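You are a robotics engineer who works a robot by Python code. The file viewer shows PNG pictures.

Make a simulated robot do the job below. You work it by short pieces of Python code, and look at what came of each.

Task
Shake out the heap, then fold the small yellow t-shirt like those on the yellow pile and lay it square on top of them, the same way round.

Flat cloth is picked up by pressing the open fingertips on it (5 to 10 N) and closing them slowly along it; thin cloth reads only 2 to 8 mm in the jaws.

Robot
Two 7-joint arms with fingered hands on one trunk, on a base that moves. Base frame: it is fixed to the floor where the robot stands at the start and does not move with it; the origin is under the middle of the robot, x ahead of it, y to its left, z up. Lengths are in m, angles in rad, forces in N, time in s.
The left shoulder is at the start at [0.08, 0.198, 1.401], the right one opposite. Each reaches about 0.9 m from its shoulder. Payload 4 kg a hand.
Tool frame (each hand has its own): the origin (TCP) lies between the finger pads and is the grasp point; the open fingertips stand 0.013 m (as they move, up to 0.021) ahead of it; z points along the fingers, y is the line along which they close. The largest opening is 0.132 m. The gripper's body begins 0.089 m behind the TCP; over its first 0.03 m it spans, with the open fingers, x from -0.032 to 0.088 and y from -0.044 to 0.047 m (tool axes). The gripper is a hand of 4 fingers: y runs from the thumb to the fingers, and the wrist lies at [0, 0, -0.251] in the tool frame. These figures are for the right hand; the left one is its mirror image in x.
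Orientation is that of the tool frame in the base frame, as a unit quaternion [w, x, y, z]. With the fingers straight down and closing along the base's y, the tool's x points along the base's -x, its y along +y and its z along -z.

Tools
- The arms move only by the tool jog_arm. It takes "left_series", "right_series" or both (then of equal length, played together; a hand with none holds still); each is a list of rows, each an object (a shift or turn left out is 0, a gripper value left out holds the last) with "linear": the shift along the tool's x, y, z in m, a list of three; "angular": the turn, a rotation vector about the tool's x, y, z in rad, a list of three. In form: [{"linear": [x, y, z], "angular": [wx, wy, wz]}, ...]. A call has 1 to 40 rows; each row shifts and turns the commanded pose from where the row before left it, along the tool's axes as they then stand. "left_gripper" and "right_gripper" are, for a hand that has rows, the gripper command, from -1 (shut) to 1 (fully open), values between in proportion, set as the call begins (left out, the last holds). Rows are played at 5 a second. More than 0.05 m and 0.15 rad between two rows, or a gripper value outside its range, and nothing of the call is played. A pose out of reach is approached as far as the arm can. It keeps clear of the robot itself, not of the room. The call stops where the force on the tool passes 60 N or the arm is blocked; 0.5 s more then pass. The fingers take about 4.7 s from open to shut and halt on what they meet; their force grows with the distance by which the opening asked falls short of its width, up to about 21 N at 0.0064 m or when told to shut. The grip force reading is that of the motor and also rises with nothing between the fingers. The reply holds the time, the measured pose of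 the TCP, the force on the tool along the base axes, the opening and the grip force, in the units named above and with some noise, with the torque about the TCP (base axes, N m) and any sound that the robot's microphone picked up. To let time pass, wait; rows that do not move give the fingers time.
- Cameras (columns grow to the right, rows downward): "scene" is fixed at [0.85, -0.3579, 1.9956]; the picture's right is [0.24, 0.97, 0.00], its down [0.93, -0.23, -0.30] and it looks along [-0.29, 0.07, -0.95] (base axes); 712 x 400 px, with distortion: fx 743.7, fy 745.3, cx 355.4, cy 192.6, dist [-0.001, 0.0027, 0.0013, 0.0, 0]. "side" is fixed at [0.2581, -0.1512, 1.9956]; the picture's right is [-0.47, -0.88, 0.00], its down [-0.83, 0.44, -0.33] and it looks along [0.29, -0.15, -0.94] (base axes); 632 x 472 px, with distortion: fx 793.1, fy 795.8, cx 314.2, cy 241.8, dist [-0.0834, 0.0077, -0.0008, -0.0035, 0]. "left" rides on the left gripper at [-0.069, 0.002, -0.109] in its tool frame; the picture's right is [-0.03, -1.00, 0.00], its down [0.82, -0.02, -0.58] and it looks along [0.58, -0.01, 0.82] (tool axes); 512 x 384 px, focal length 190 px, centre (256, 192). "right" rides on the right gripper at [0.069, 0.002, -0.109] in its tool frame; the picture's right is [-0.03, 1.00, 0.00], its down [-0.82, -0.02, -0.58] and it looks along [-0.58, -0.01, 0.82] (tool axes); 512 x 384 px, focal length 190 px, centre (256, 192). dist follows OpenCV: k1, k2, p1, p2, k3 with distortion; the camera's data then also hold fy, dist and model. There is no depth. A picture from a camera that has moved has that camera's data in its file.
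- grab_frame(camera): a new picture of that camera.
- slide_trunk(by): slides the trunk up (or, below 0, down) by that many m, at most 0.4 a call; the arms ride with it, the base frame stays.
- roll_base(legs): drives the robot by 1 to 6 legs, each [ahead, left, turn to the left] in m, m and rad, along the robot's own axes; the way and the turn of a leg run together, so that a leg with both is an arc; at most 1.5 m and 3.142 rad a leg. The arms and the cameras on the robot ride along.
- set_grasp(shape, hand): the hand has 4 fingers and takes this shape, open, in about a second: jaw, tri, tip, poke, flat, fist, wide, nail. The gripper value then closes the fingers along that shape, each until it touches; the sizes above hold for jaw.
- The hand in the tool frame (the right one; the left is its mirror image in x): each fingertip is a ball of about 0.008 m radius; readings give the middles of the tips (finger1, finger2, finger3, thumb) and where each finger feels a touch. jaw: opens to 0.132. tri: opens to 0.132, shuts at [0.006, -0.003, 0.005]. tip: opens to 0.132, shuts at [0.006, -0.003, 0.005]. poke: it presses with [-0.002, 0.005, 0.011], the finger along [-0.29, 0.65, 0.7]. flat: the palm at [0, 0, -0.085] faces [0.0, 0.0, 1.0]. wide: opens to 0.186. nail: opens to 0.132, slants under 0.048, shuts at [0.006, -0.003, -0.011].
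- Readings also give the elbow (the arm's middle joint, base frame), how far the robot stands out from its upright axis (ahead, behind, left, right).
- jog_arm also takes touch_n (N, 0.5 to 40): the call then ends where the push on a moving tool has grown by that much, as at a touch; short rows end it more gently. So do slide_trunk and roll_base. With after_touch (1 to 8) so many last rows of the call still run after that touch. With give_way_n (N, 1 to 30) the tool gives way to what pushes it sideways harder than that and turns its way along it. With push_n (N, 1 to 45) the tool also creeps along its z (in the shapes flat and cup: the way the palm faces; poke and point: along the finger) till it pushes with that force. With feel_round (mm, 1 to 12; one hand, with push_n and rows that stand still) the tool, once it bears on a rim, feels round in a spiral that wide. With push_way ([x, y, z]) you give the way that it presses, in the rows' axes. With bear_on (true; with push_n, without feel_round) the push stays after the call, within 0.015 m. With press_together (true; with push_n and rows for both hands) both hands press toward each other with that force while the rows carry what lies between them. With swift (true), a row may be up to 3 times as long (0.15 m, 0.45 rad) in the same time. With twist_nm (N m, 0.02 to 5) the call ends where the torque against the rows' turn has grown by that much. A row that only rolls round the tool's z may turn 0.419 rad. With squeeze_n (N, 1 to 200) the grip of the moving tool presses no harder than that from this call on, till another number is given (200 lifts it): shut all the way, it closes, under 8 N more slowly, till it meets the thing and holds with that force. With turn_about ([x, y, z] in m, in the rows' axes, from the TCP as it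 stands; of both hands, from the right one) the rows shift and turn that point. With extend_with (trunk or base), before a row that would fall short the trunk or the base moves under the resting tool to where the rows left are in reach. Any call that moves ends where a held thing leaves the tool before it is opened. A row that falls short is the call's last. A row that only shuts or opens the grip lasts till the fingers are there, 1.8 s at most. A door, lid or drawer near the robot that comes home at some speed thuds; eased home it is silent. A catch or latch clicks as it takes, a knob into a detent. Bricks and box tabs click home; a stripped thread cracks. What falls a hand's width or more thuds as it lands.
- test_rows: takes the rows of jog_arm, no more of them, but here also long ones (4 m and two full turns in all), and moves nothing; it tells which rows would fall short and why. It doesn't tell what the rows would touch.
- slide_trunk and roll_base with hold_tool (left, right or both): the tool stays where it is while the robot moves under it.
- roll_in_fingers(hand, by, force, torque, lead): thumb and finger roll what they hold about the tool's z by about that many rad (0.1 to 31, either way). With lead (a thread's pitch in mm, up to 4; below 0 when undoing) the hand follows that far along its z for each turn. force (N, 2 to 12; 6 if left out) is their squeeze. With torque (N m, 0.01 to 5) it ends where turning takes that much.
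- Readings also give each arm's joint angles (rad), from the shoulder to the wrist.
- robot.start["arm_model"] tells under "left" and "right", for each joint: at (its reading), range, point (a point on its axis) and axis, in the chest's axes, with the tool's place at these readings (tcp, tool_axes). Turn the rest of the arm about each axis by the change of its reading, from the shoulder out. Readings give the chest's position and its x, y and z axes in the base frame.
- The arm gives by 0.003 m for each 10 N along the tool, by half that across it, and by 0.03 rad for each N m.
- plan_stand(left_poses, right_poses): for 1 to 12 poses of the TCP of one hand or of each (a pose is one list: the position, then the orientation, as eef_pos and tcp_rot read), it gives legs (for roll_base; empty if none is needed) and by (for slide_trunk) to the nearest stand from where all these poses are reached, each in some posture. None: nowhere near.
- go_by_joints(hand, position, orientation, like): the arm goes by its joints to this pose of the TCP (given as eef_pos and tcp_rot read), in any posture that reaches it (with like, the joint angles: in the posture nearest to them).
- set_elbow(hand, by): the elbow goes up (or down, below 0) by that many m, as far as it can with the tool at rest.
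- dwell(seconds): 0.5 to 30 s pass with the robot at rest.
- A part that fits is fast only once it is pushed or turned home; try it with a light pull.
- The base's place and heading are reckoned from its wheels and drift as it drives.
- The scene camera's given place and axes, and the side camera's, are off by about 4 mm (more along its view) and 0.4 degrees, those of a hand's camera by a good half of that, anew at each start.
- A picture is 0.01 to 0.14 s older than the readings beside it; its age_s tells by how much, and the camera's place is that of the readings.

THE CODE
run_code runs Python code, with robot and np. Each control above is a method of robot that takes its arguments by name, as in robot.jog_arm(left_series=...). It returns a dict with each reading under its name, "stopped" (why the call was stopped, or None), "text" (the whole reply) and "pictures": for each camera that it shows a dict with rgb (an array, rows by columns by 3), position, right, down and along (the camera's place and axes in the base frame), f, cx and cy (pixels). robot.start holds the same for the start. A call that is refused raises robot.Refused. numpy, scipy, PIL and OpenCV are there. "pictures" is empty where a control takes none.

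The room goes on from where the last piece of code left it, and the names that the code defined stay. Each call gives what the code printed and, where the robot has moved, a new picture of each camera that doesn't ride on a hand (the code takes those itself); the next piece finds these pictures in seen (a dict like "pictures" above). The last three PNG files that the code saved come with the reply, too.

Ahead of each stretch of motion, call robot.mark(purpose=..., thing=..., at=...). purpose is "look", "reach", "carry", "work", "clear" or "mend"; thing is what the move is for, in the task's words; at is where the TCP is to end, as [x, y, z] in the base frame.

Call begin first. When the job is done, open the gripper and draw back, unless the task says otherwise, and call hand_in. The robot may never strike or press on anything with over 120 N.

Request:
begin()

```text
The code runs in /workdir/runs/start0.
time: 0.0
left_eef_pos: [0.486, -0.0869, 1.031]
left_tcp_rot: [-0.001, 0.0, 1.0, 0.001]
left_force: [0.0, 0.0, 0.0]
left_torque: [0.0, 0.0, 0.0]
left_finger_gap: 0.1318
left_finger_force: 0.0
left_shape: jaw
left_fingertips: [[-0.0178, 0.0734, 0.0044], [0.0179, 0.0735, 0.0051], [0.0173, -0.0738, 0.0048], [-0.0177, -0.0737, 0.0049]]
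left_joint angles: [-0.611, 0.133, 1.136, 0.63, 2.201, 2.442, -1.899]
left_elbow: [0.238, 0.087, 1.219]
right_eef_pos: [0.3132, -0.4275, 0.9985]
right_tcp_rot: [-0.001, 0.0, 1.0, 0.0]
right_force: [0.0, 0.0, 0.0]
right_torque: [0.0, 0.0, 0.0]
right_finger_gap: 0.1318
right_finger_force: 0.1
right_shape: jaw
right_fingertips: [[0.018, 0.0743, 0.0053], [-0.0177, 0.0746, 0.0046], [-0.018, -0.0736, 0.0055], [0.0181, -0.074, 0.0053]]
right_joint angles: [0.778, -0.646, 1.323, 1.318, 1.103, -2.646, -1.246]
right_elbow: [0.103, -0.22, 1.159]
trunk travel left (down, up): [-0.811, 0.029]
robot x, y, heading: [0.0002, -0.0023, -0.003]
stands out: [0.58, 0.28, 0.29, 0.51]
chest position: [0.0023, -0.0017, 1.4009]
chest axes: [[1.0, 0.0, -0.0017], [0.0, 1.0, 0.0012], [0.0017, -0.0012, 1.0]]
at 0 s; pictures: scene, side
```

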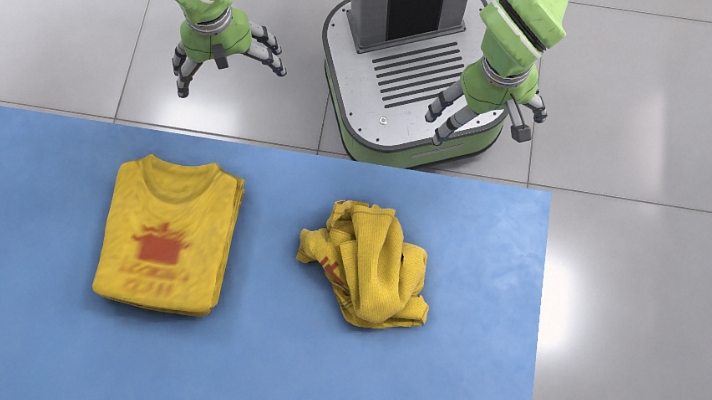

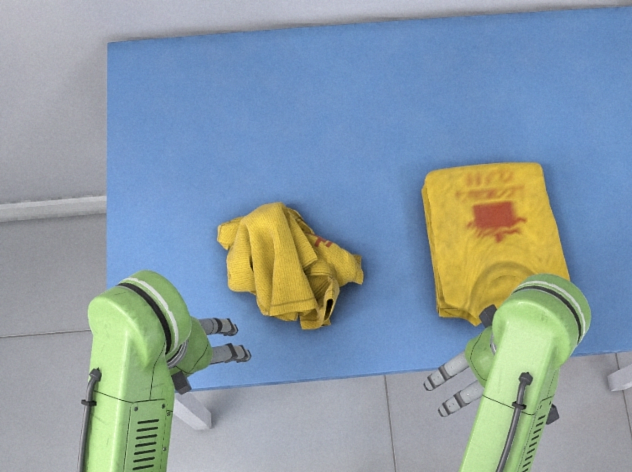

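```python
import numpy as np, cv2, os
from PIL import Image
s=robot.start
print(s.keys())
for k,v in s.items():
    if k not in('pictures','text','arm_model'): print(k,v)
print(s['arm_model'])
for c,p in s['pictures'].items():
    print(c,{k:(v if k!='rgb' else v.shape) for k,v in p.items()})
def save(a,name,scale=1,crop=None):
    if crop: a=a[crop[1]:crop[3],crop[0]:crop[2]]
    a=cv2.resize(a,None,fx=scale,fy=scale,interpolation=cv2.INTER_CUBIC)
    Image.fromarray(a).save(name)
save(s['pictures']['scene']['rgb'],'a.png',3,(60,120,480,360))
save(s['pictures']['side']['rgb'],'b.png',3,(190,130,620,360))
print(os.getcwd())
```

```text
dict_keys(['stopped', 'text', 'time', 'left_eef_pos', 'left_tcp_rot', 'left_force', 'left_torque', 'left_finger_gap', 'left_finger_force', 'left_shape', 'left_fingertips', 'left_joint angles', 'left_elbow', 'right_eef_pos', 'right_tcp_rot', 'right_force', 'right_torque', 'right_finger_gap', 'right_finger_force', 'right_shape', 'right_fingertips', 'right_joint angles', 'right_elbow', 'trunk travel left (down, up)', 'robot x, y, heading', 'stands out', 'chest position', 'chest axes', 'pictures', 'arm_model'])
stopped None
time 0.0
left_eef_pos [0.486, -0.0869, 1.031]
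left_tcp_rot [-0.001, 0.0, 1.0, 0.001]
left_force [0.0, 0.0, 0.0]
left_torque [0.0, 0.0, 0.0]
left_finger_gap 0.1318
left_finger_force 0.0
left_shape jaw
left_fingertips [[-0.0178, 0.0734, 0.0044], [0.0179, 0.0735, 0.0051], [0.0173, -0.0738, 0.0048], [-0.0177, -0.0737, 0.0049]]
left_joint angles [-0.611, 0.133, 1.136, 0.63, 2.201, 2.442, -1.899]
left_elbow [0.238, 0.087, 1.219]
right_eef_pos [0.3132, -0.4275, 0.9985]
right_tcp_rot [-0.001, 0.0, 1.0, 0.0]
right_force [0.0, 0.0, 0.0]
right_torque [0.0, 0.0, 0.0]
right_finger_gap 0.1318
right_finger_force 0.1
right_shape jaw
right_fingertips [[0.018, 0.0743, 0.0053], [-0.0177, 0.0746, 0.0046], [-0.018, -0.0736, 0.0055], [0.0181, -0.074, 0.0053]]
right_joint angles [0.778, -0.646, 1.323, 1.318, 1.103, -2.646, -1.246]
right_elbow [0.103, -0.22, 1.159]
trunk travel left (down, up) [-0.811, 0.029]
robot x, y, heading [0.0002, -0.0023, -0.003]
stands out [0.58, 0.28, 0.29, 0.51]
chest position [0.0023, -0.0017, 1.4009]
chest axes [[1.0, 0.0, -0.0017], [0.0, 1.0, 0.0012], [0.0017, -0.0012, 1.0]]
{'left': {'at': [-0.61104, 0.13265, 1.13603, 0.63076, 2.20156, 2.44102, -1.89979], 'range': [[-1.8675, 1.8675], [-1.15192, 2.16421], [-0.45379, 1.65806], [0.03491, 2.56563], [-2.86234, 2.86234], [-2.86234, 2.86234], [-3.00197, 3.00197]], 'point': [[0.0775, 0.1993, 0.1001], [0.0777, 0.1992, 0.0], [0.0961, 0.1863, -0.1664], [0.2363, 0.0881, -0.1816], [0.3215, 0.0284, -0.184], [0.4823, -0.0841, -0.1166], [0.4823, -0.0842, -0.1866]], 'axis': [[-0.0017, 0.0012, 1.0], [-0.5737, -0.8191, 0.0], [-0.5737, -0.8191, 0.0], [-0.5737, -0.8191, 0.0], [-0.7747, 0.5426, -0.3247], [-0.2805, 0.82, 0.499], [-0.0014, 0.001, 1.0]], 'slides': [False, False, False, False, False, False, False], 'tcp': [0.4826, -0.0844, -0.368], 'tool_axes': [[-1.0, -0.0001, -0.0014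], [-0.0001, 1.0, -0.001], [0.0014, -0.001, -1.0]]}, 'right': {'at': [0.77929, -0.6456, 1.32244, 1.31703, 1.10287, -2.64644, -1.24704], 'range': [[-1.8675, 1.8675], [-1.15192, 2.16421], [-0.45379, 1.65806], [0.03491, 2.56563], [-2.86234, 2.86234], [-2.86234, 2.86234], [-3.00197, 3.00197]], 'point': [[0.0775, -0.1957, 0.1006], [0.0777, -0.1958, 0.0005], [0.006, -0.125, -0.1338], [0.101, -0.2188, -0.2419], [0.1749, -0.2917, -0.2345], [0.3093, -0.4246, -0.1489], [0.3095, -0.4247, -0.2189]], 'axis': [[0.0017, -0.0012, -1.0], [-0.7028, -0.7114, -0.0003], [-0.7028, -0.7114, -0.0003], [-0.7028, -0.7114, -0.0003], [0.648, -0.6403, 0.4124], [0.2766, -0.8219, -0.4979], [0.0024, -0.0019, -1.0]], 'slides': [False, False, False, False, False, False, False], 'tcp': [0.3099, -0.4251, -0.4002], 'tool_axes': [[-1.0, 0.0001, -0.0024], [0.0001, 1.0, -0.0019], [0.0024, -0.0019, -1.0]]}}
scene {'position': array([ 0.85  , -0.3579,  1.9956]), 'right': array([0.2391, 0.971 , 0.    ]), 'down': array([ 0.9271, -0.2283, -0.2971]), 'along': array([-0.2885,  0.071 , -0.9548]), 'f': 743.7, 'cx': 355.4, 'cy': 192.6, 'fy': 745.3, 'dist': array([-0.001 ,  0.0027,  0.0013,  0.    ,  0.    ]), 'model': 'radial', 'age_s': 0.102, 'rgb': (400, 712, 3)}
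right {'position': array([ 0.2444, -0.426 ,  1.1072]), 'right': array([2.570e-02, 9.997e-01, 6.000e-04]), 'down': array([ 0.8171, -0.0213,  0.5761]), 'along': array([ 0.576 , -0.0143, -0.8174]), 'f': 190.1, 'cx': 256.0, 'cy': 192.0, 'age_s': 0.108, 'rgb': (384, 512, 3)}
left {'position': array([ 0.5554, -0.0843,  1.1403]), 'right': array([ 0.0253, -0.9997, -0.0015]), 'down': array([-0.8144, -0.0215,  0.5798]), 'along': array([-0.5797, -0.0135, -0.8147]), 'f': 190.1, 'cx': 256.0, 'cy': 192.0, 'age_s': 0.085, 'rgb': (384, 512, 3)}
side {'position': array([ 0.2581, -0.1512,  1.9956]), 'right': array([-0.4676, -0.8839,  0.    ]), 'down': array([-0.8343,  0.4413, -0.3303]), 'along': array([ 0.292 , -0.1544, -0.9439]), 'f': 793.1, 'cx': 314.2, 'cy': 241.8, 'fy': 795.8, 'dist': array([-0.0834,  0.0077, -0.0008, -0.0035,  0.    ]), 'model': 'radial', 'age_s': 0.107, 'rgb': (472, 632, 3)}
/workdir/runs/start0
at 0 s; pictures: a.png, b.png
```

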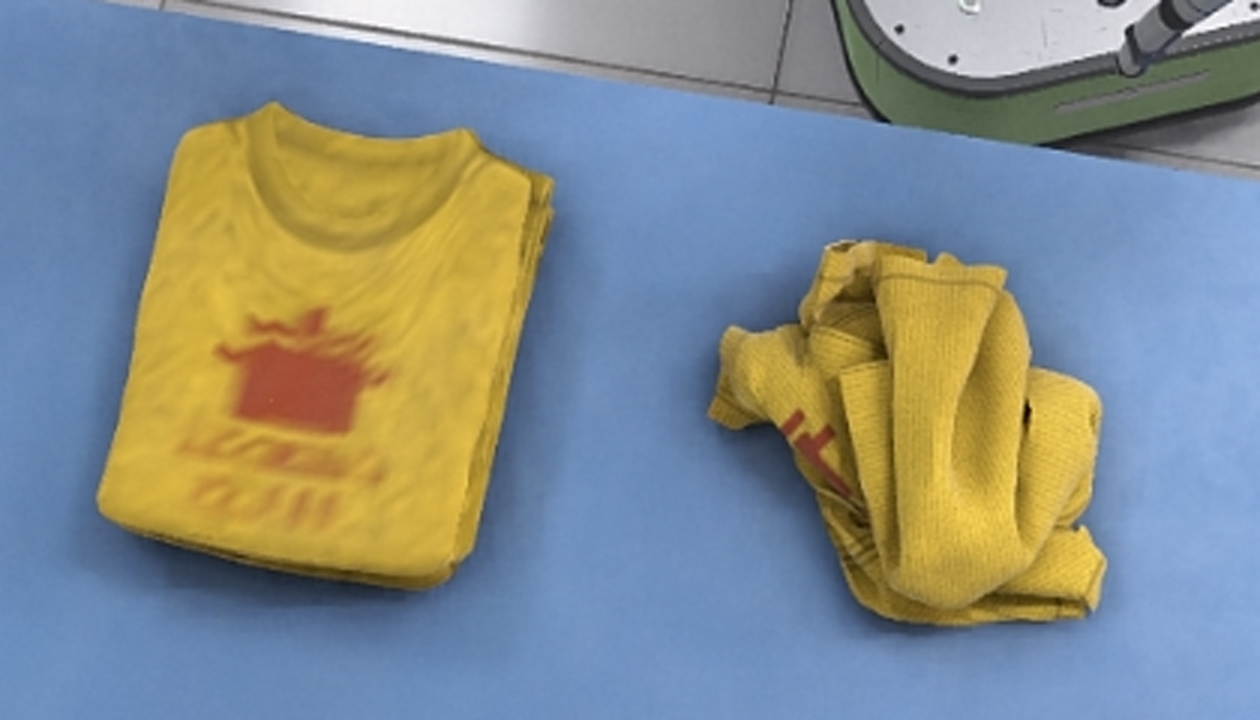

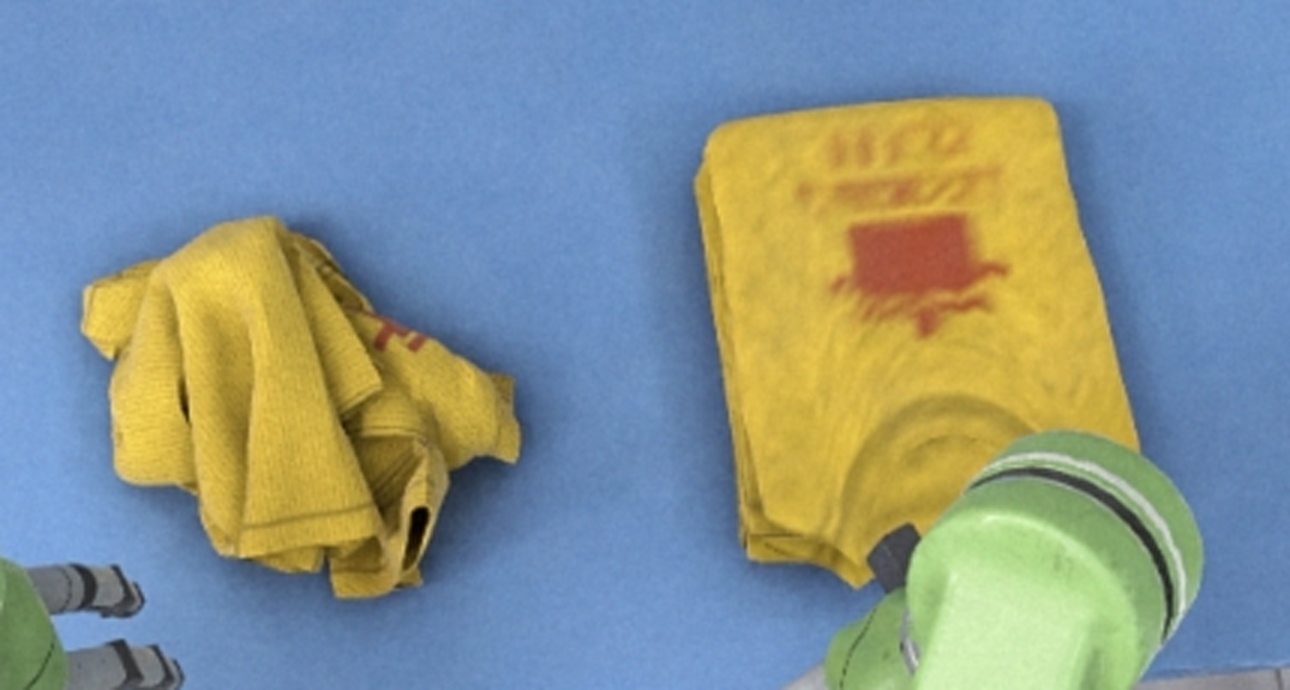

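```python
def Kof(p): return np.array([[p['f'],0,p['cx']],[0,p.get('fy',p['f']),p['cy']],[0,0,1.]])
def Dof(p): return np.array(p.get('dist',np.zeros(5)),float)
def Rof(p): return np.array([p['right'],p['down'],p['along']],float)
def ray(p,uv):
    n=cv2.undistortPoints(np.array([[uv]],float),Kof(p),Dof(p))[0,0]
    d=Rof(p).T@np.array([n[0],n[1],1]); return np.array(p['position'],float),d/np.linalg.norm(d)
def onz(p,uv,z):
    o,d=ray(p,uv); return o+d*(z-o[2])/d[2]
def proj(p,P):
    P=np.atleast_2d(np.array(P,float)); c=(P-p['position'])@Rof(p).T
    x=c[:,0]/c[:,2];y=c[:,1]/c[:,2];k1,k2,p1,p2,k3=Dof(p);r=x*x+y*y
    g=1+k1*r+k2*r*r+k3*r**3
    xd=x*g+2*p1*x*y+p2*(r+2*x*x);yd=y*g+p1*(r+2*y*y)+2*p2*x*y
    K=Kof(p);uv=np.stack([K[0,0]*xd+K[0,2],K[1,1]*yd+K[1,2]],1); uv[c[:,2]<=0.01]=-1e4
    return uv
def tri(*obs):
    A=np.zeros((3,3));b=np.zeros(3);rs=[]
    for p,uv in obs:
        o,d=ray(p,uv);M=np.eye(3)-np.outer(d,d);A+=M;b+=M@o;rs.append((o,M))
    X=np.linalg.solve(A,b);return X,max(np.linalg.norm(M@(X-o)) for o,M in rs)
def ortho(p,z,xr=(0.2,1.1),yr=(-0.9,0.3),ppm=1000,grid=True):
    # up = +x , left = +y
    xs=np.arange(xr[1],xr[0],-1/ppm);ys=np.arange(yr[1],yr[0],-1/ppm)
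    Y,X=np.meshgrid(ys,xs);uv=proj(p,np.stack([X.ravel(),Y.ravel(),np.full(X.size,z)],1)).reshape(*X.shape,2).astype(np.float32)
    im=cv2.remap(p['rgb'],uv[...,0],uv[...,1],cv2.INTER_CUBIC)
    if grid:
        ov=im.copy()
        for x in np.arange(np.ceil(xr[0]*20)/20,xr[1],0.05):
            r=int(round((xr[1]-x)*ppm));cv2.line(ov,(0,r),(im.shape[1],r),(255,255,255),1)
        for y in np.arange(np.ceil(yr[0]*20)/20,yr[1],0.05):
            c=int(round((yr[1]-y)*ppm));cv2.line(ov,(c,0),(c,im.shape[0]),(255,255,255),1)
        im=cv2.addWeighted(ov,0.3,im,0.7,0)
        for x in np.arange(np.ceil(xr[0]*20)/20,xr[1],0.05):
            r=int(round((xr[1]-x)*ppm));cv2.putText(im,'%.2f'%x,(2,r-2),0,0.4,(255,0,0),1)
        for y in np.arange(np.ceil(yr[0]*20)/20,yr[1],0.05):
            c=int(round((yr[1]-y)*ppm));cv2.putText(im,'%.2f'%y,(c-16,12),0,0.36,(255,0,0),1)
    return im
S0=s['pictures']['scene'];D0=s['pictures']['side']
def sc(u,v):return (60+u/3,120+v/3)
def sd(u,v):return (190+u/3,130+v/3)
print('red corner',tri((S0,sc(353,434)),(D0,sd(848,226))))
print('red corner',tri((S0,sc(233,416)),(D0,sd(967,213))))
print('heap',tri((S0,sc(708,413)),(D0,sd(515,376))))
print('heap',tri((S0,sc(838,376)),(D0,sd(342,416))))
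print('heap',tri((S0,sc(800,411)),(D0,sd(424,346))))
for z in (0.7,0.74,0.78,0.8):
    print(z,[onz(S0,uv,z).round(3)[:2] for uv in[(551,192),(533,399),(0,106)]],[onz(D0,uv,z).round(3)[:2] for uv in[(107,42),(106,290),(631,7),(200,389),(631,350)]])
save(s['pictures']['left']['rgb'],'a.png',2);save(s['pictures']['right']['rgb'],'b.png',2)
```

```text
red corner (array([ 0.55028603, -0.57676229,  0.85540231]), np.float64(0.006964446430804322))
red corner (array([ 0.52658411, -0.6351064 ,  0.85777051]), np.float64(0.006711872391524752))
heap (array([ 0.57287129, -0.39567613,  0.80640773]), np.float64(0.006085504745964333))
heap (array([ 0.58227098, -0.31194848,  0.84168073]), np.float64(0.006211413665803445))
heap (array([ 0.59494501, -0.34953866,  0.86015166]), np.float64(0.00813986828775785))
0.7 [array([0.543, 0.085]), array([ 0.881, -0.059]), array([ 0.131, -0.874])] [array([ 1.201, -0.202]), array([ 0.748, -0.01 ]), array([ 0.799, -1.149]), array([ 0.522, -0.08 ]), array([ 0.239, -0.745])]
0.74 [array([0.552, 0.072]), array([ 0.88 , -0.068]), array([ 0.153, -0.858])] [array([ 1.172, -0.2  ]), array([ 0.733, -0.014]), array([ 0.782, -1.118]), array([ 0.514, -0.082]), array([ 0.24 , -0.726])]
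0.78 [array([0.562, 0.058]), array([ 0.879, -0.077]), array([ 0.175, -0.842])] [array([ 1.143, -0.199]), array([ 0.718, -0.018]), array([ 0.765, -1.087]), array([ 0.505, -0.084]), array([ 0.241, -0.708])]
0.8 [array([0.566, 0.051]), array([ 0.879, -0.082]), array([ 0.186, -0.834])] [array([ 1.128, -0.198]), array([ 0.71 , -0.021]), array([ 0.757, -1.072]), array([ 0.501, -0.086]), array([ 0.241, -0.699])]
at 0 s; pictures: a.png, b.png
```

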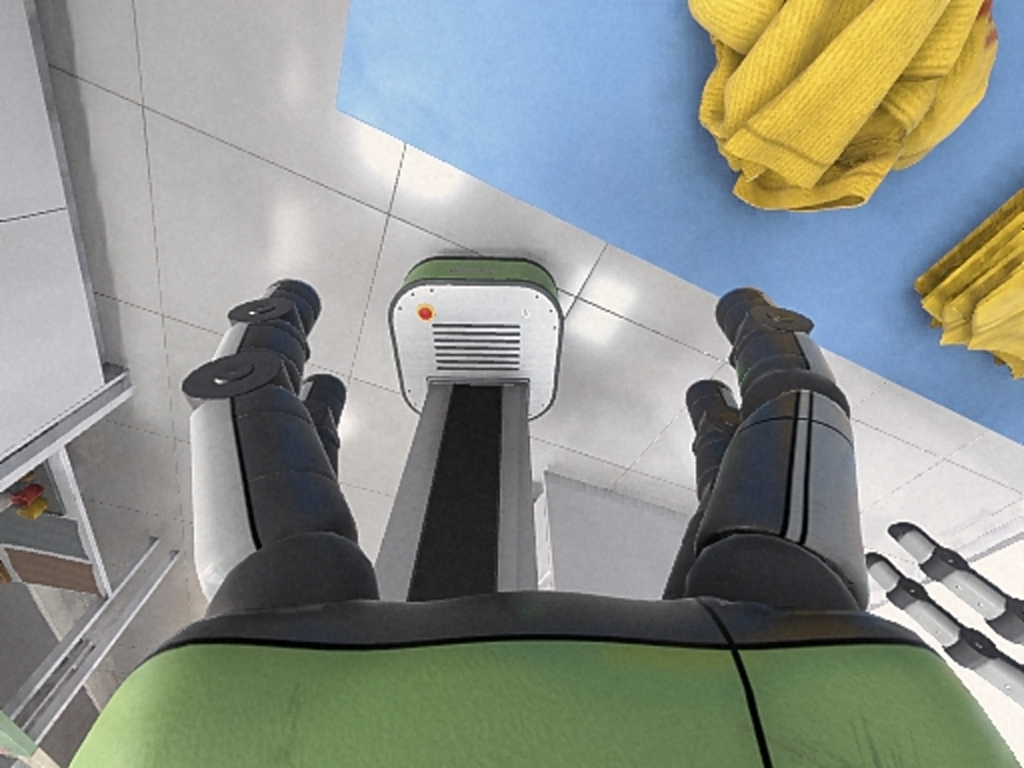

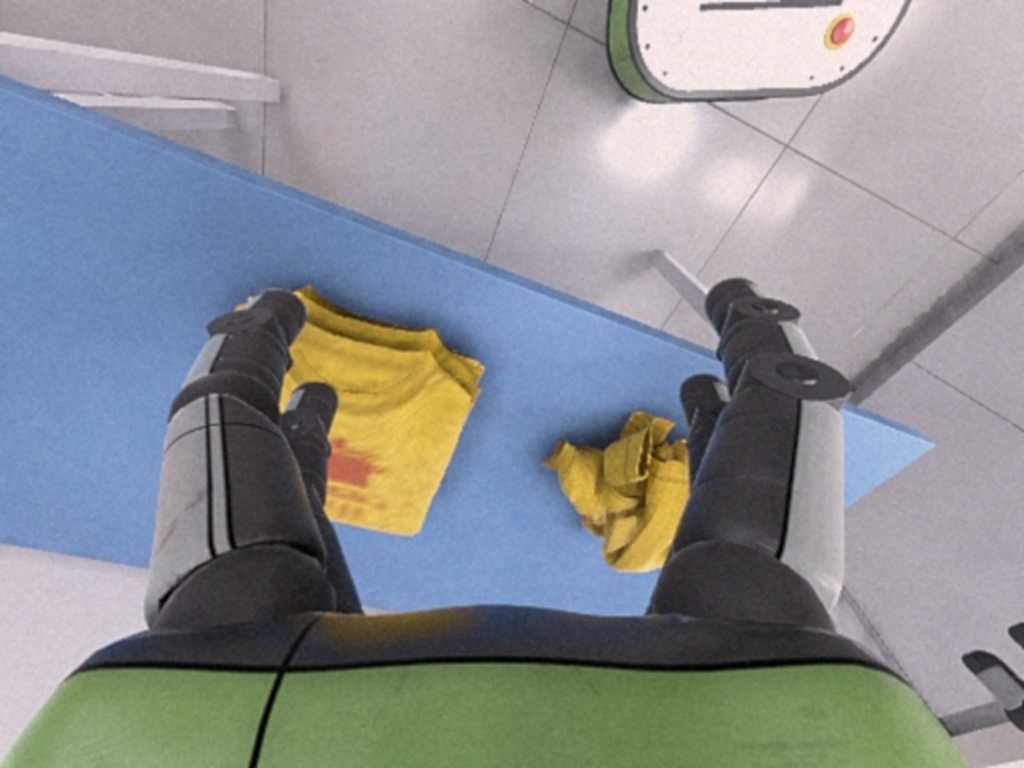

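```python
L0=s['pictures']['left'];R0=s['pictures']['right']
print(tri((S0,(551,192.3)),(L0,(168.5,55)),(R0,(467.5,222.5))))
print(tri((S0,(551,192.3)),(L0,(168.5,55))))
print(tri((R0,(467.5,222.5)),(L0,(168.5,55))))
for z in(0.79,0.8,0.81):
  print(z,[onz(S0,uv,z).round(3)[:2] for uv in[(551,192),(533,399),(0,106)]],[onz(D0,uv,z).round(3)[:2] for uv in[(107,42),(106,290),(631,7),(200,389),(631,350)]])
  print([onz(L0,uv,z).round(3)[:2] for uv in[(168.5,55),(175,0),(511,222)]],[onz(R0,uv,z).round(3)[:2] for uv in[(467.5,222.5),(0,42),(0,272)]])
save(ortho(S0,0.8,(0.1,1.2),(-1.1,0.2),900),'a.png');save(ortho(D0,0.8,(0.1,1.2),(-1.1,0.2),900),'b.png')
```

```text
(array([0.56085549, 0.04943205, 0.792596  ]), np.float64(0.00738202777280341))
(array([0.55360514, 0.06818242, 0.74150662]), np.float64(0.0027126360208668634))
(array([0.55596432, 0.04179369, 0.79930655]), np.float64(0.0024782300978414794))
0.79 [array([0.564, 0.055]), array([ 0.879, -0.079]), array([ 0.181, -0.838])] [array([ 1.136, -0.198]), array([ 0.714, -0.02 ]), array([ 0.761, -1.08 ]), array([ 0.503, -0.085]), array([ 0.241, -0.704])]
[array([0.554, 0.047]), array([0.613, 0.024]), array([ 0.23, -0.74])] [array([0.567, 0.053]), array([ 0.219, -0.761]), array([ 0.732, -1.18 ])]
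0.8 [array([0.566, 0.051]), array([ 0.879, -0.082]), array([ 0.186, -0.834])] [array([ 1.128, -0.198]), array([ 0.71 , -0.021]), array([ 0.757, -1.072]), array([ 0.501, -0.086]), array([ 0.241, -0.699])]
[array([0.554, 0.043]), array([0.612, 0.021]), array([ 0.239, -0.721])] [array([0.556, 0.038]), array([ 0.219, -0.75 ]), array([ 0.717, -1.157])]
0.81 [array([0.569, 0.048]), array([ 0.879, -0.084]), array([ 0.192, -0.83 ])] [array([ 1.121, -0.197]), array([ 0.706, -0.022]), array([ 0.753, -1.064]), array([ 0.499, -0.086]), array([ 0.241, -0.694])]
[array([0.554, 0.04 ]), array([0.61 , 0.018]), array([ 0.248, -0.703])] [array([0.546, 0.023]), array([ 0.22, -0.74]), array([ 0.701, -1.133])]
at 0 s; pictures: a.png, b.png
```

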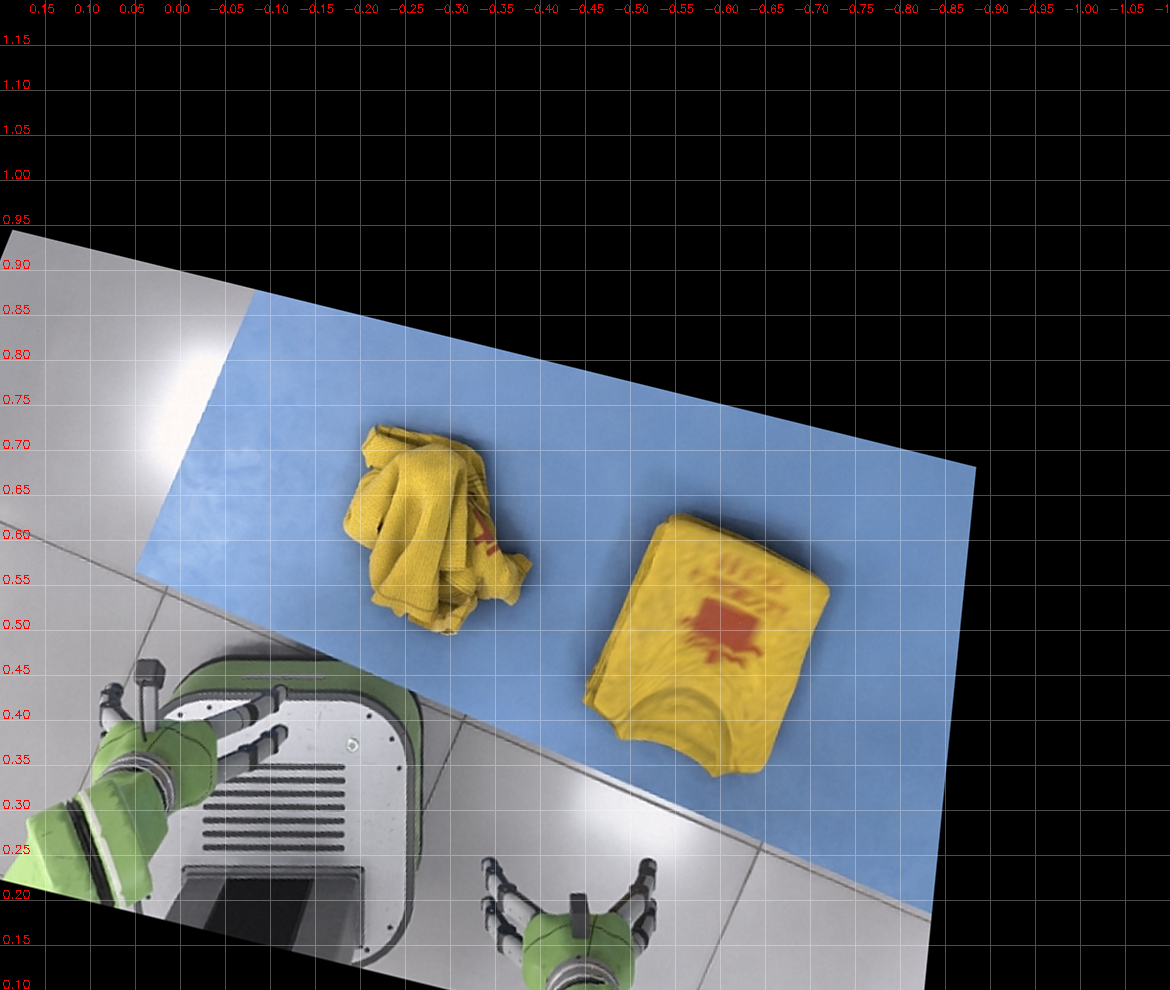

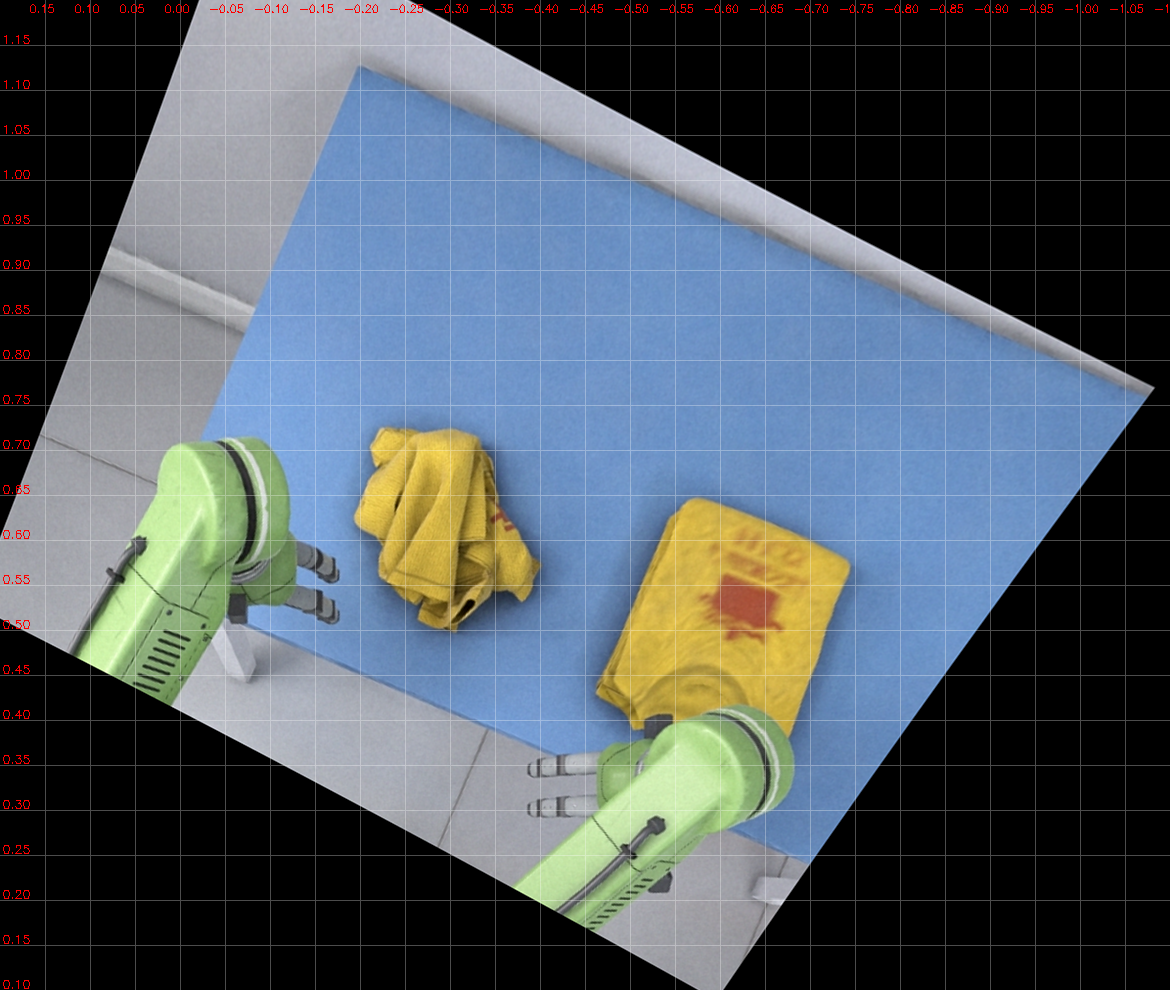

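```python
from scipy.spatial.transform import Rotation as Rot
TH=np.radians(-23.05);ZT=0.7956
RT=Rot.from_euler('z',TH).as_matrix()   # table axes -> base
def W(p): return RT@np.array(p,float)
def T(p): return RT.T@np.array(p,float)
def omap(p,z=ZT,ur=(0.42,1.15),vr=(-0.55,0.35),ppm=1300,grid=True):
    q=dict(p)
    for k in('position','right','down','along'): q[k]=T(p[k])
    return ortho(q,z,ur,vr,ppm,grid)
print('leg',T(onz(D0,(203,425),0)),T(onz(R0,(325,128),0)),T(onz(D0,(612,382),0)),T(onz(R0,(138,45),0)),T(onz(R0,(116,55),0)))
print('base',[onz(S0,uv,z).round(3) for z in(0.1,0.2,0.3) for uv in[(430,165),(430,150)]])
print('column',onz(S0,(415,40),0.25),onz(S0,(415,40),0.3))
save(omap(S0,0.855,(0.5,0.88),(-0.52,-0.16),2600),'a.png');save(omap(D0,0.855,(0.5,0.88),(-0.52,-0.16),2600),'b.png')
im=np.hstack([omap(S0,0.84,(0.52,0.84),(-0.17,0.13),2600),omap(D0,0.84,(0.52,0.84),(-0.17,0.13),2600)]);save(im,'c.png')
```

```text
leg [0.53771482 0.21785195 0.        ] [0.55176162 0.19513851 0.        ] [ 0.55153404 -0.82380428  0.        ] [ 0.54598065 -0.81964574  0.        ] [ 0.6238916  -0.91493265  0.        ]
base [array([ 0.25 , -0.003,  0.1  ]), array([0.208, 0.009, 0.1  ]), array([ 0.281, -0.021,  0.2  ]), array([ 0.242, -0.01 ,  0.2  ]), array([ 0.313, -0.04 ,  0.3  ]), array([ 0.276, -0.03 ,  0.3  ])]
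column [-0.04693819  0.02414968  0.25      ] [-0.02124678  0.01320646  0.3       ]
at 0 s; pictures: a.png, b.png, c.png
```

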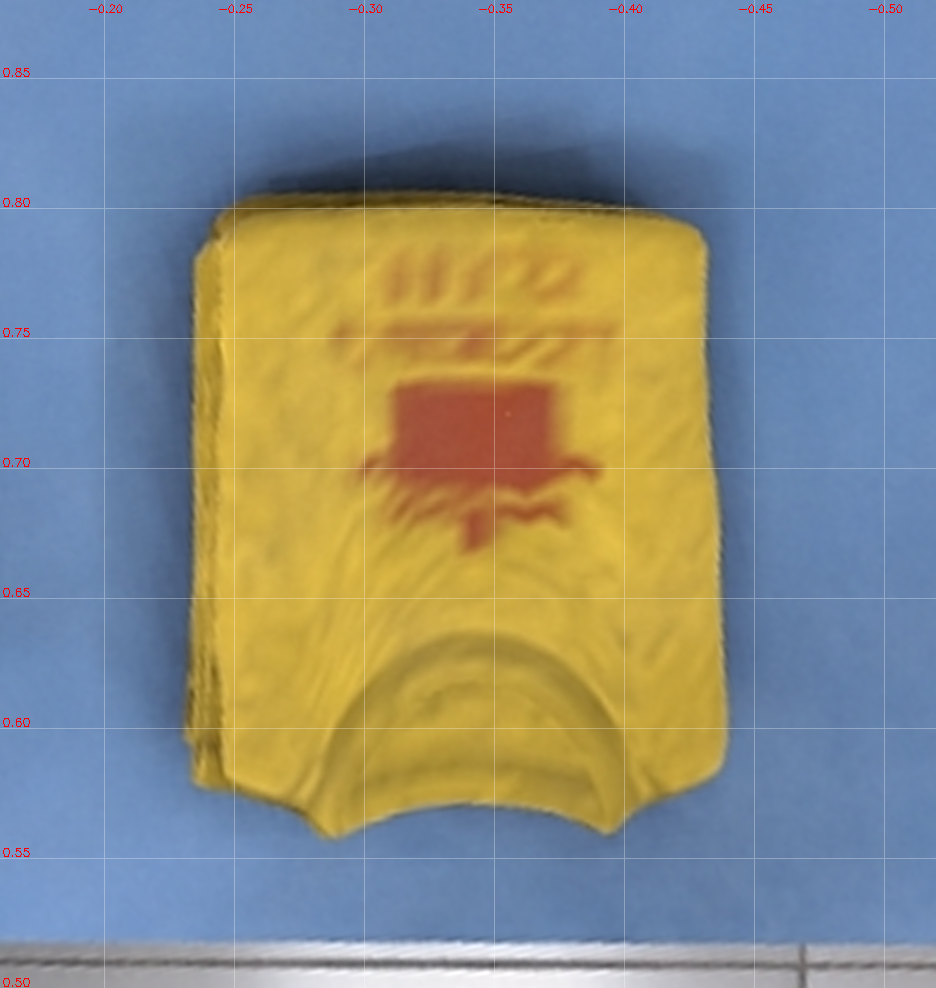

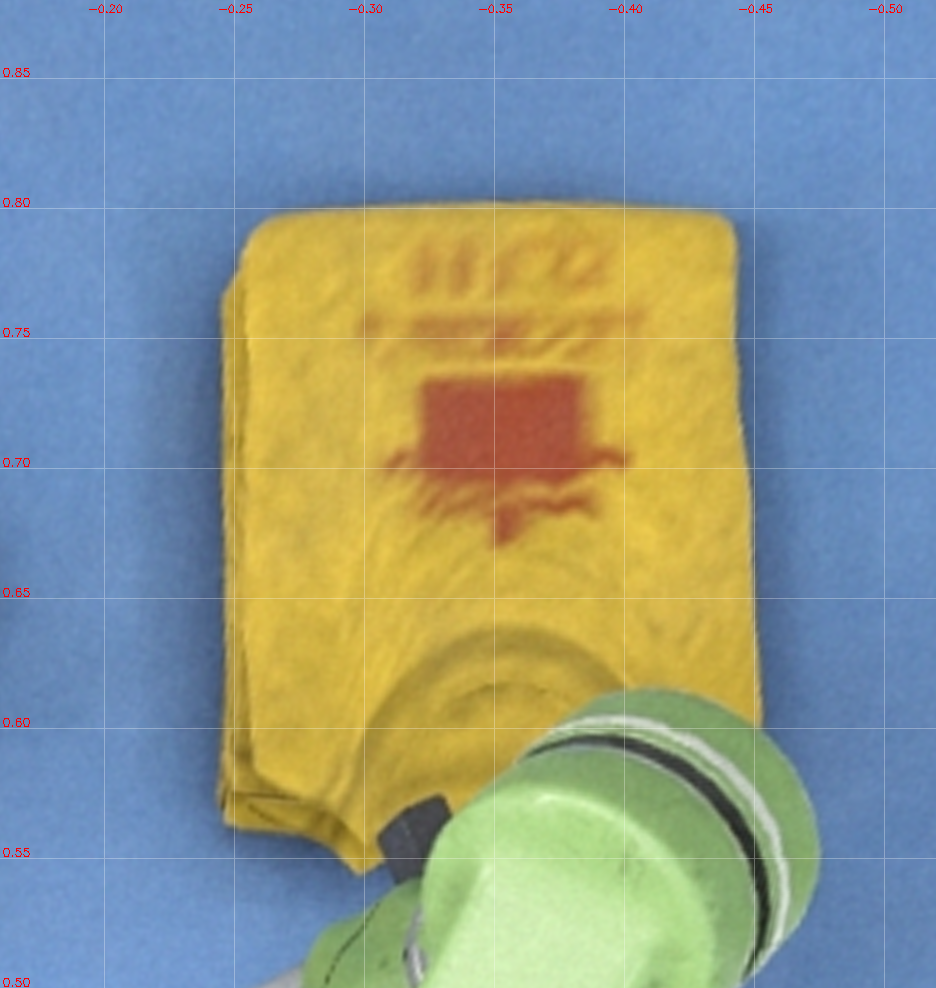

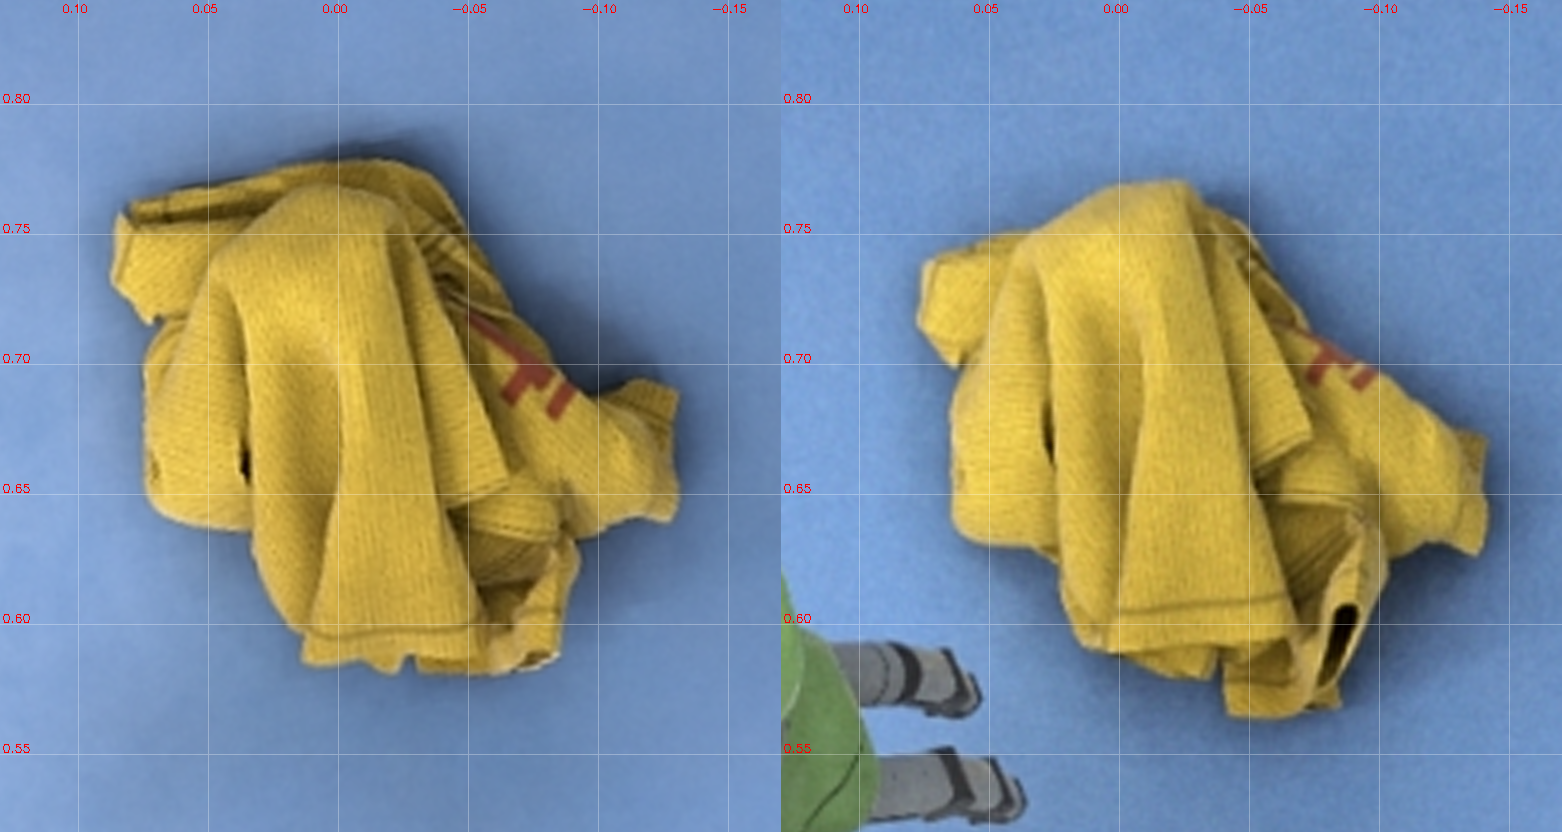

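```python
from scipy.optimize import least_squares
AM=s['arm_model']
def fk(h,q,full=False):
    m=AM[h];R=np.eye(3);t=np.zeros(3);pts=[]
    for i in range(7):
        p=np.array(m['point'][i]);a=np.array(m['axis'][i]);a=a/np.linalg.norm(a)
        pts.append(R@p+t)
        Ri=Rot.from_rotvec(a*(q[i]-m['at'][i])).as_matrix()
        t=t+R@(p-Ri@p);R=R@Ri
    P=R@np.array(m['tcp'])+t;A=R@np.array(m['tool_axes']).T
    return (P,A,np.array(pts)) if full else (P,A)
def ik(h,P,A,q0=None,n=1):
    m=AM[h];lo,hi=np.array(m['range']).T;best=None
    rng=np.random.default_rng(0)
    for k in range(n):
        q=np.array(q0 if q0 is not None else m['at']) if k==0 else rng.uniform(lo,hi)
        q=np.clip(q,lo+1e-3,hi-1e-3);qq=q.copy()
        def f(q):
            p,a=fk(h,q);return np.r_[p-P,0.3*Rot.from_matrix(a@A.T).as_rotvec(),0.002*(q-qq)]
        r=least_squares(f,q,bounds=(lo,hi),max_nfev=60)
        e=np.linalg.norm(r.fun[:6])
        if best is None or e<best[0]:best=(e,r.x)
        if e<1e-3:break
    return best
def ori(yaw=0,tilt=0,tdir=0):
    # fingers down; yaw about z (deg); fingers lean by tilt toward direction tdir (deg)
    R=Rot.from_euler('z',yaw,degrees=True).as_matrix()@np.diag([-1.,1,-1])
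    ax=np.array([np.sin(np.radians(tdir)),-np.cos(np.radians(tdir)),0])
    return Rot.from_rotvec(ax*np.radians(tilt)).as_matrix()@R
print(ori(0,30,0)[:,2])
for h in AM: print(h,np.linalg.norm(np.diff(np.array(AM[h]['point']),axis=0),axis=1))
for dz in(-0.6,-0.5,-0.4,-0.3,-0.1):
  for tilt in(0,30):
    print(dz,tilt,[(x,round(ik('right',np.array([x,-0.15,dz]),ori(0,tilt),n=2)[0],3)) for x in(0.2,0.3,0.4,0.5,0.6,0.65,0.7,0.8)])
```

```text
[ 0.5        0.        -0.8660254]
left [0.10010025 0.16791048 0.17184388 0.10406195 0.20749855 0.07000007]
right [0.10010025 0.16789884 0.17178198 0.10406911 0.20749248 0.07000036]
-0.6 0 [(0.2, np.float64(0.0)), (0.3, np.float64(0.0)), (0.4, np.float64(0.0)), (0.5, np.float64(0.0)), (0.6, np.float64(0.0)), (0.65, np.float64(0.021)), (0.7, np.float64(0.056)), (0.8, np.float64(0.129))]
-0.6 30 [(0.2, np.float64(0.0)), (0.3, np.float64(0.0)), (0.4, np.float64(0.0)), (0.5, np.float64(0.0)), (0.6, np.float64(0.0)), (0.65, np.float64(0.0)), (0.7, np.float64(0.0)), (0.8, np.float64(0.06))]
-0.5 0 [(0.2, np.float64(0.0)), (0.3, np.float64(0.0)), (0.4, np.float64(0.0)), (0.5, np.float64(0.0)), (0.6, np.float64(0.0)), (0.65, np.float64(0.0)), (0.7, np.float64(0.02)), (0.8, np.float64(0.095))]
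-0.5 30 [(0.2, np.float64(0.0)), (0.3, np.float64(0.0)), (0.4, np.float64(0.0)), (0.5, np.float64(0.0)), (0.6, np.float64(0.0)), (0.65, np.float64(0.0)), (0.7, np.float64(0.0)), (0.8, np.float64(0.014))]
-0.4 0 [(0.2, np.float64(0.0)), (0.3, np.float64(0.0)), (0.4, np.float64(0.0)), (0.5, np.float64(0.0)), (0.6, np.float64(0.0)), (0.65, np.float64(0.0)), (0.7, np.float64(0.0)), (0.8, np.float64(0.072))]
-0.4 30 [(0.2, np.float64(0.01)), (0.3, np.float64(0.0)), (0.4, np.float64(0.0)), (0.5, np.float64(0.0)), (0.6, np.float64(0.0)), (0.65, np.float64(0.0)), (0.7, np.float64(0.0)), (0.8, np.float64(0.0))]
-0.3 0 [(0.2, np.float64(0.056)), (0.3, np.float64(0.037)), (0.4, np.float64(0.027)), (0.5, np.float64(0.0)), (0.6, np.float64(0.0)), (0.65, np.float64(0.0)), (0.7, np.float64(0.0)), (0.8, np.float64(0.06))]
-0.3 30 [(0.2, np.float64(0.037)), (0.3, np.float64(0.0)), (0.4, np.float64(0.0)), (0.5, np.float64(0.0)), (0.6, np.float64(0.0)), (0.65, np.float64(0.0)), (0.7, np.float64(0.0)), (0.8, np.float64(0.0))]
-0.1 0 [(0.2, np.float64(0.203)), (0.3, np.float64(0.173)), (0.4, np.float64(0.168)), (0.5, np.float64(0.089)), (0.6, np.float64(0.034)), (0.65, np.float64(0.001)), (0.7, np.float64(0.0)), (0.8, np.float64(0.071))]
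-0.1 30 [(0.2, np.float64(0.122)), (0.3, np.float64(0.069)), (0.4, np.float64(0.055)), (0.5, np.float64(0.029)), (0.6, np.float64(0.0)), (0.65, np.float64(0.0)), (0.7, np.float64(0.0)), (0.8, np.float64(0.0))]
at 0 s; pictures: none, as the robot has not moved
```

```python
for yaw in(0,90,-90,180):
 for dz in(-0.2,-0.1,0.0):
  for tilt in(45,70,90):
    print(yaw,dz,tilt,[float(round(ik('right',np.array([x,-0.12,dz]),ori(yaw,tilt),n=2)[0],3)) for x in(0.35,0.45,0.55,0.65,0.75)])
```

```text
0 -0.2 45 [0.0, 0.0, 0.0, 0.0, 0.0]
0 -0.2 70 [0.0, 0.0, 0.0, 0.0, 0.0]
0 -0.2 90 [0.054, 0.0, 0.0, 0.0, 0.0]
0 -0.1 45 [0.003, 0.0, 0.0, 0.0, 0.0]
0 -0.1 70 [0.0, 0.0, 0.0, 0.0, 0.0]
0 -0.1 90 [0.006, 0.0, 0.0, 0.0, 0.0]
0 0.0 45 [0.072, 0.049, 0.0, 0.0, 0.0]
0 0.0 70 [0.0, 0.0, 0.0, 0.0, 0.0]
0 0.0 90 [0.0, 0.0, 0.0, 0.0, 0.0]
90 -0.2 45 [0.0, 0.0, 0.0, 0.0, 0.0]
90 -0.2 70 [0.0, 0.0, 0.0, 0.0, 0.0]
90 -0.2 90 [0.0, 0.0, 0.0, 0.0, 0.0]
90 -0.1 45 [0.003, 0.0, 0.0, 0.0, 0.0]
90 -0.1 70 [0.0, 0.0, 0.0, 0.0, 0.0]
90 -0.1 90 [0.006, 0.0, 0.0, 0.0, 0.0]
90 0.0 45 [0.072, 0.049, 0.0, 0.0, 0.0]
90 0.0 70 [0.0, 0.0, 0.0, 0.0, 0.0]
90 0.0 90 [0.0, 0.0, 0.0, 0.0, 0.0]
-90 -0.2 45 [0.0, 0.0, 0.0, 0.0, 0.0]
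-90 -0.2 70 [0.0, 0.0, 0.0, 0.0, 0.0]
-90 -0.2 90 [0.0, 0.0, 0.0, 0.0, 0.0]
-90 -0.1 45 [0.003, 0.0, 0.0, 0.0, 0.0]
-90 -0.1 70 [0.0, 0.0, 0.0, 0.0, 0.0]
-90 -0.1 90 [0.006, 0.0, 0.0, 0.0, 0.0]
-90 0.0 45 [0.072, 0.049, 0.0, 0.0, 0.0]
-90 0.0 70 [0.0, 0.0, 0.0, 0.0, 0.0]
-90 0.0 90 [0.001, 0.0, 0.0, 0.0, 0.0]
180 -0.2 45 [0.028, 0.071, 0.089, 0.0, 0.0]
180 -0.2 70 [0.023, 0.0, 0.149, 0.0, 0.0]
180 -0.2 90 [0.0, 0.033, 0.221, 0.247, 0.289]
180 -0.1 45 [0.031, 0.071, 0.0, 0.0, 0.0]
180 -0.1 70 [0.0, 0.0, 0.0, 0.0, 0.0]
180 -0.1 90 [0.026, 0.163, 0.178, 0.207, 0.252]
180 0.0 45 [0.092, 0.101, 0.089, 0.096, 0.0]
180 0.0 70 [0.076, 0.108, 0.0, 0.0, 0.0]
180 0.0 90 [0.078, 0.114, 0.14, 0.174, 0.222]
at 0 s; pictures: none, as the robot has not moved
```

```python
last=s
def q2R(q): return Rot.from_quat([q[1],q[2],q[3],q[0]]).as_matrix()
def R2q(R):
    x,y,z,w=Rot.from_matrix(R).as_quat();return [w,x,y,z]
def pose(h,r=None):
    r=r or last
    return T(r[h+'_eef_pos']),RT.T@q2R(r[h+'_tcp_rot'])
def show(r=None):
    r=r or last
    print('t',r['time'],'stopped',r['stopped'],'chest',T(r['chest position']).round(3))
    for h in('left','right'):
        P,A=pose(h,r);print(h,P.round(4),'z',A[:,2].round(2),'y',A[:,1].round(2),'F',T(r[h+'_force']).round(1),'gap',r[h+'_finger_gap'],'gf',r[h+'_finger_force'],'q',np.round(r[h+'_joint angles'],2))
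def mkrows(P,A,wps,n=None):
    # wps: list of (P,A,nrows)
    rows=[];P=np.array(P,float)
    for Q,B,k in wps:
        Q=np.array(Q,float);B=A if B is None else B
        rv=Rot.from_matrix(A.T@B).as_rotvec()/k;d=(Q-P)/k
        for i in range(k):
            rows.append({'linear':[float(x) for x in A.T@d],'angular':[float(x) for x in rv]})
            A=A@Rot.from_rotvec(rv).as_matrix()
        P=Q
    return rows
def jog(left=None,right=None,lg=None,rg=None,test=False,**kw):
    global last
    a={}
    for h,w,g in(('left',left,lg),('right',right,rg)):
        if w is not None:
            a[h+'_series']=mkrows(*pose(h),w)
            if g is not None and not test:a[h+'_gripper']=float(g)
    if test:
        r=robot.test_rows(**a);print(r['text']);return r
    last=robot.jog_arm(**a,**kw);show();return last
def mark(purpose,thing,P): robot.mark(purpose=purpose,thing=thing,at=[float(x) for x in W(P)])
def G(gap): return float(np.clip(2*gap/0.132-1,-1,1))
def grab(c):
    r=robot.grab_frame(camera=c);return r['pictures'][c]
tgt=W([0.235,-0.12,0])[:2];th=TH+0.003
Vm=np.array([[np.sin(th)/th,-(1-np.cos(th))/th],[(1-np.cos(th))/th,np.sin(th)/th]])
al=np.linalg.solve(Vm,tgt);print(al)
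mark('reach','heap',[0.72,-0.2,1.03])
last=robot.roll_base(legs=[[float(al[0]),float(al[1]),float(th)]]);show();print(last['text'])
L=grab('left');Rr=grab('right');save(L['rgb'],'a.png',2);save(Rr['rgb'],'b.png',2)
```

```text
[ 0.20741453 -0.16594191]
t 2.5 stopped None chest [ 0.241 -0.125  1.401]
left [ 0.7249 -0.2057  1.0303] z [-0.  0. -1.] y [-0.01  1.    0.  ] F [ 0.3  1.  -0.1] gap 0.1318 gf 0.0 q [-0.61  0.13  1.14  0.63  2.2   2.44 -1.9 ]
right [ 0.5547 -0.5474  0.9975] z [-0.  0. -1.] y [-0.01  1.    0.  ] F [ 0.7 -1.  -1.3] gap 0.1318 gf 0.1 q [ 0.78 -0.65  1.32  1.31  1.1  -2.65 -1.25]
time: 2.5
left_eef_pos: [0.5865, -0.4731, 1.0303]
left_tcp_rot: [-0.001, 0.196, 0.981, 0.002]
left_force: [0.7, 0.8, -0.1]
left_torque: [-0.07, 0.03, 0.13]
left_finger_gap: 0.1318
left_finger_force: 0.0
left_shape: jaw
left_fingertips: [[-0.0178, 0.0734, 0.0044], [0.0179, 0.0735, 0.0051], [0.0173, -0.0738, 0.0048], [-0.0177, -0.0737, 0.0049]]
left_joint angles: [-0.611, 0.133, 1.138, 0.628, 2.199, 2.443, -1.901]
left_elbow: [0.424, -0.216, 1.219]
right_eef_pos: [0.2961, -0.7209, 0.9975]
right_tcp_rot: [-0.001, 0.196, 0.981, 0.002]
right_force: [0.3, -1.2, -1.3]
right_torque: [0.11, -0.13, -0.35]
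right_finger_gap: 0.1318
right_finger_force: 0.1
right_shape: jaw
right_fingertips: [[0.018, 0.0743, 0.0053], [-0.0177, 0.0746, 0.0046], [-0.018, -0.0736, 0.0055], [0.0181, -0.074, 0.0053]]
right_joint angles: [0.778, -0.646, 1.325, 1.314, 1.105, -2.648, -1.246]
right_elbow: [0.181, -0.447, 1.159]
trunk travel left (down, up): [-0.81, 0.03]
robot x, y, heading: [0.1717, -0.2038, -0.394]
stands out: [0.58, 0.28, 0.29, 0.51]
chest position: [0.1734, -0.2091, 1.4009]
chest axes: [[0.923, -0.3848, -0.0032], [0.3848, 0.923, 0.0026], [0.0019, -0.0036, 1.0]]
at 2 s; pictures: scene, side, a.png, b.png
```

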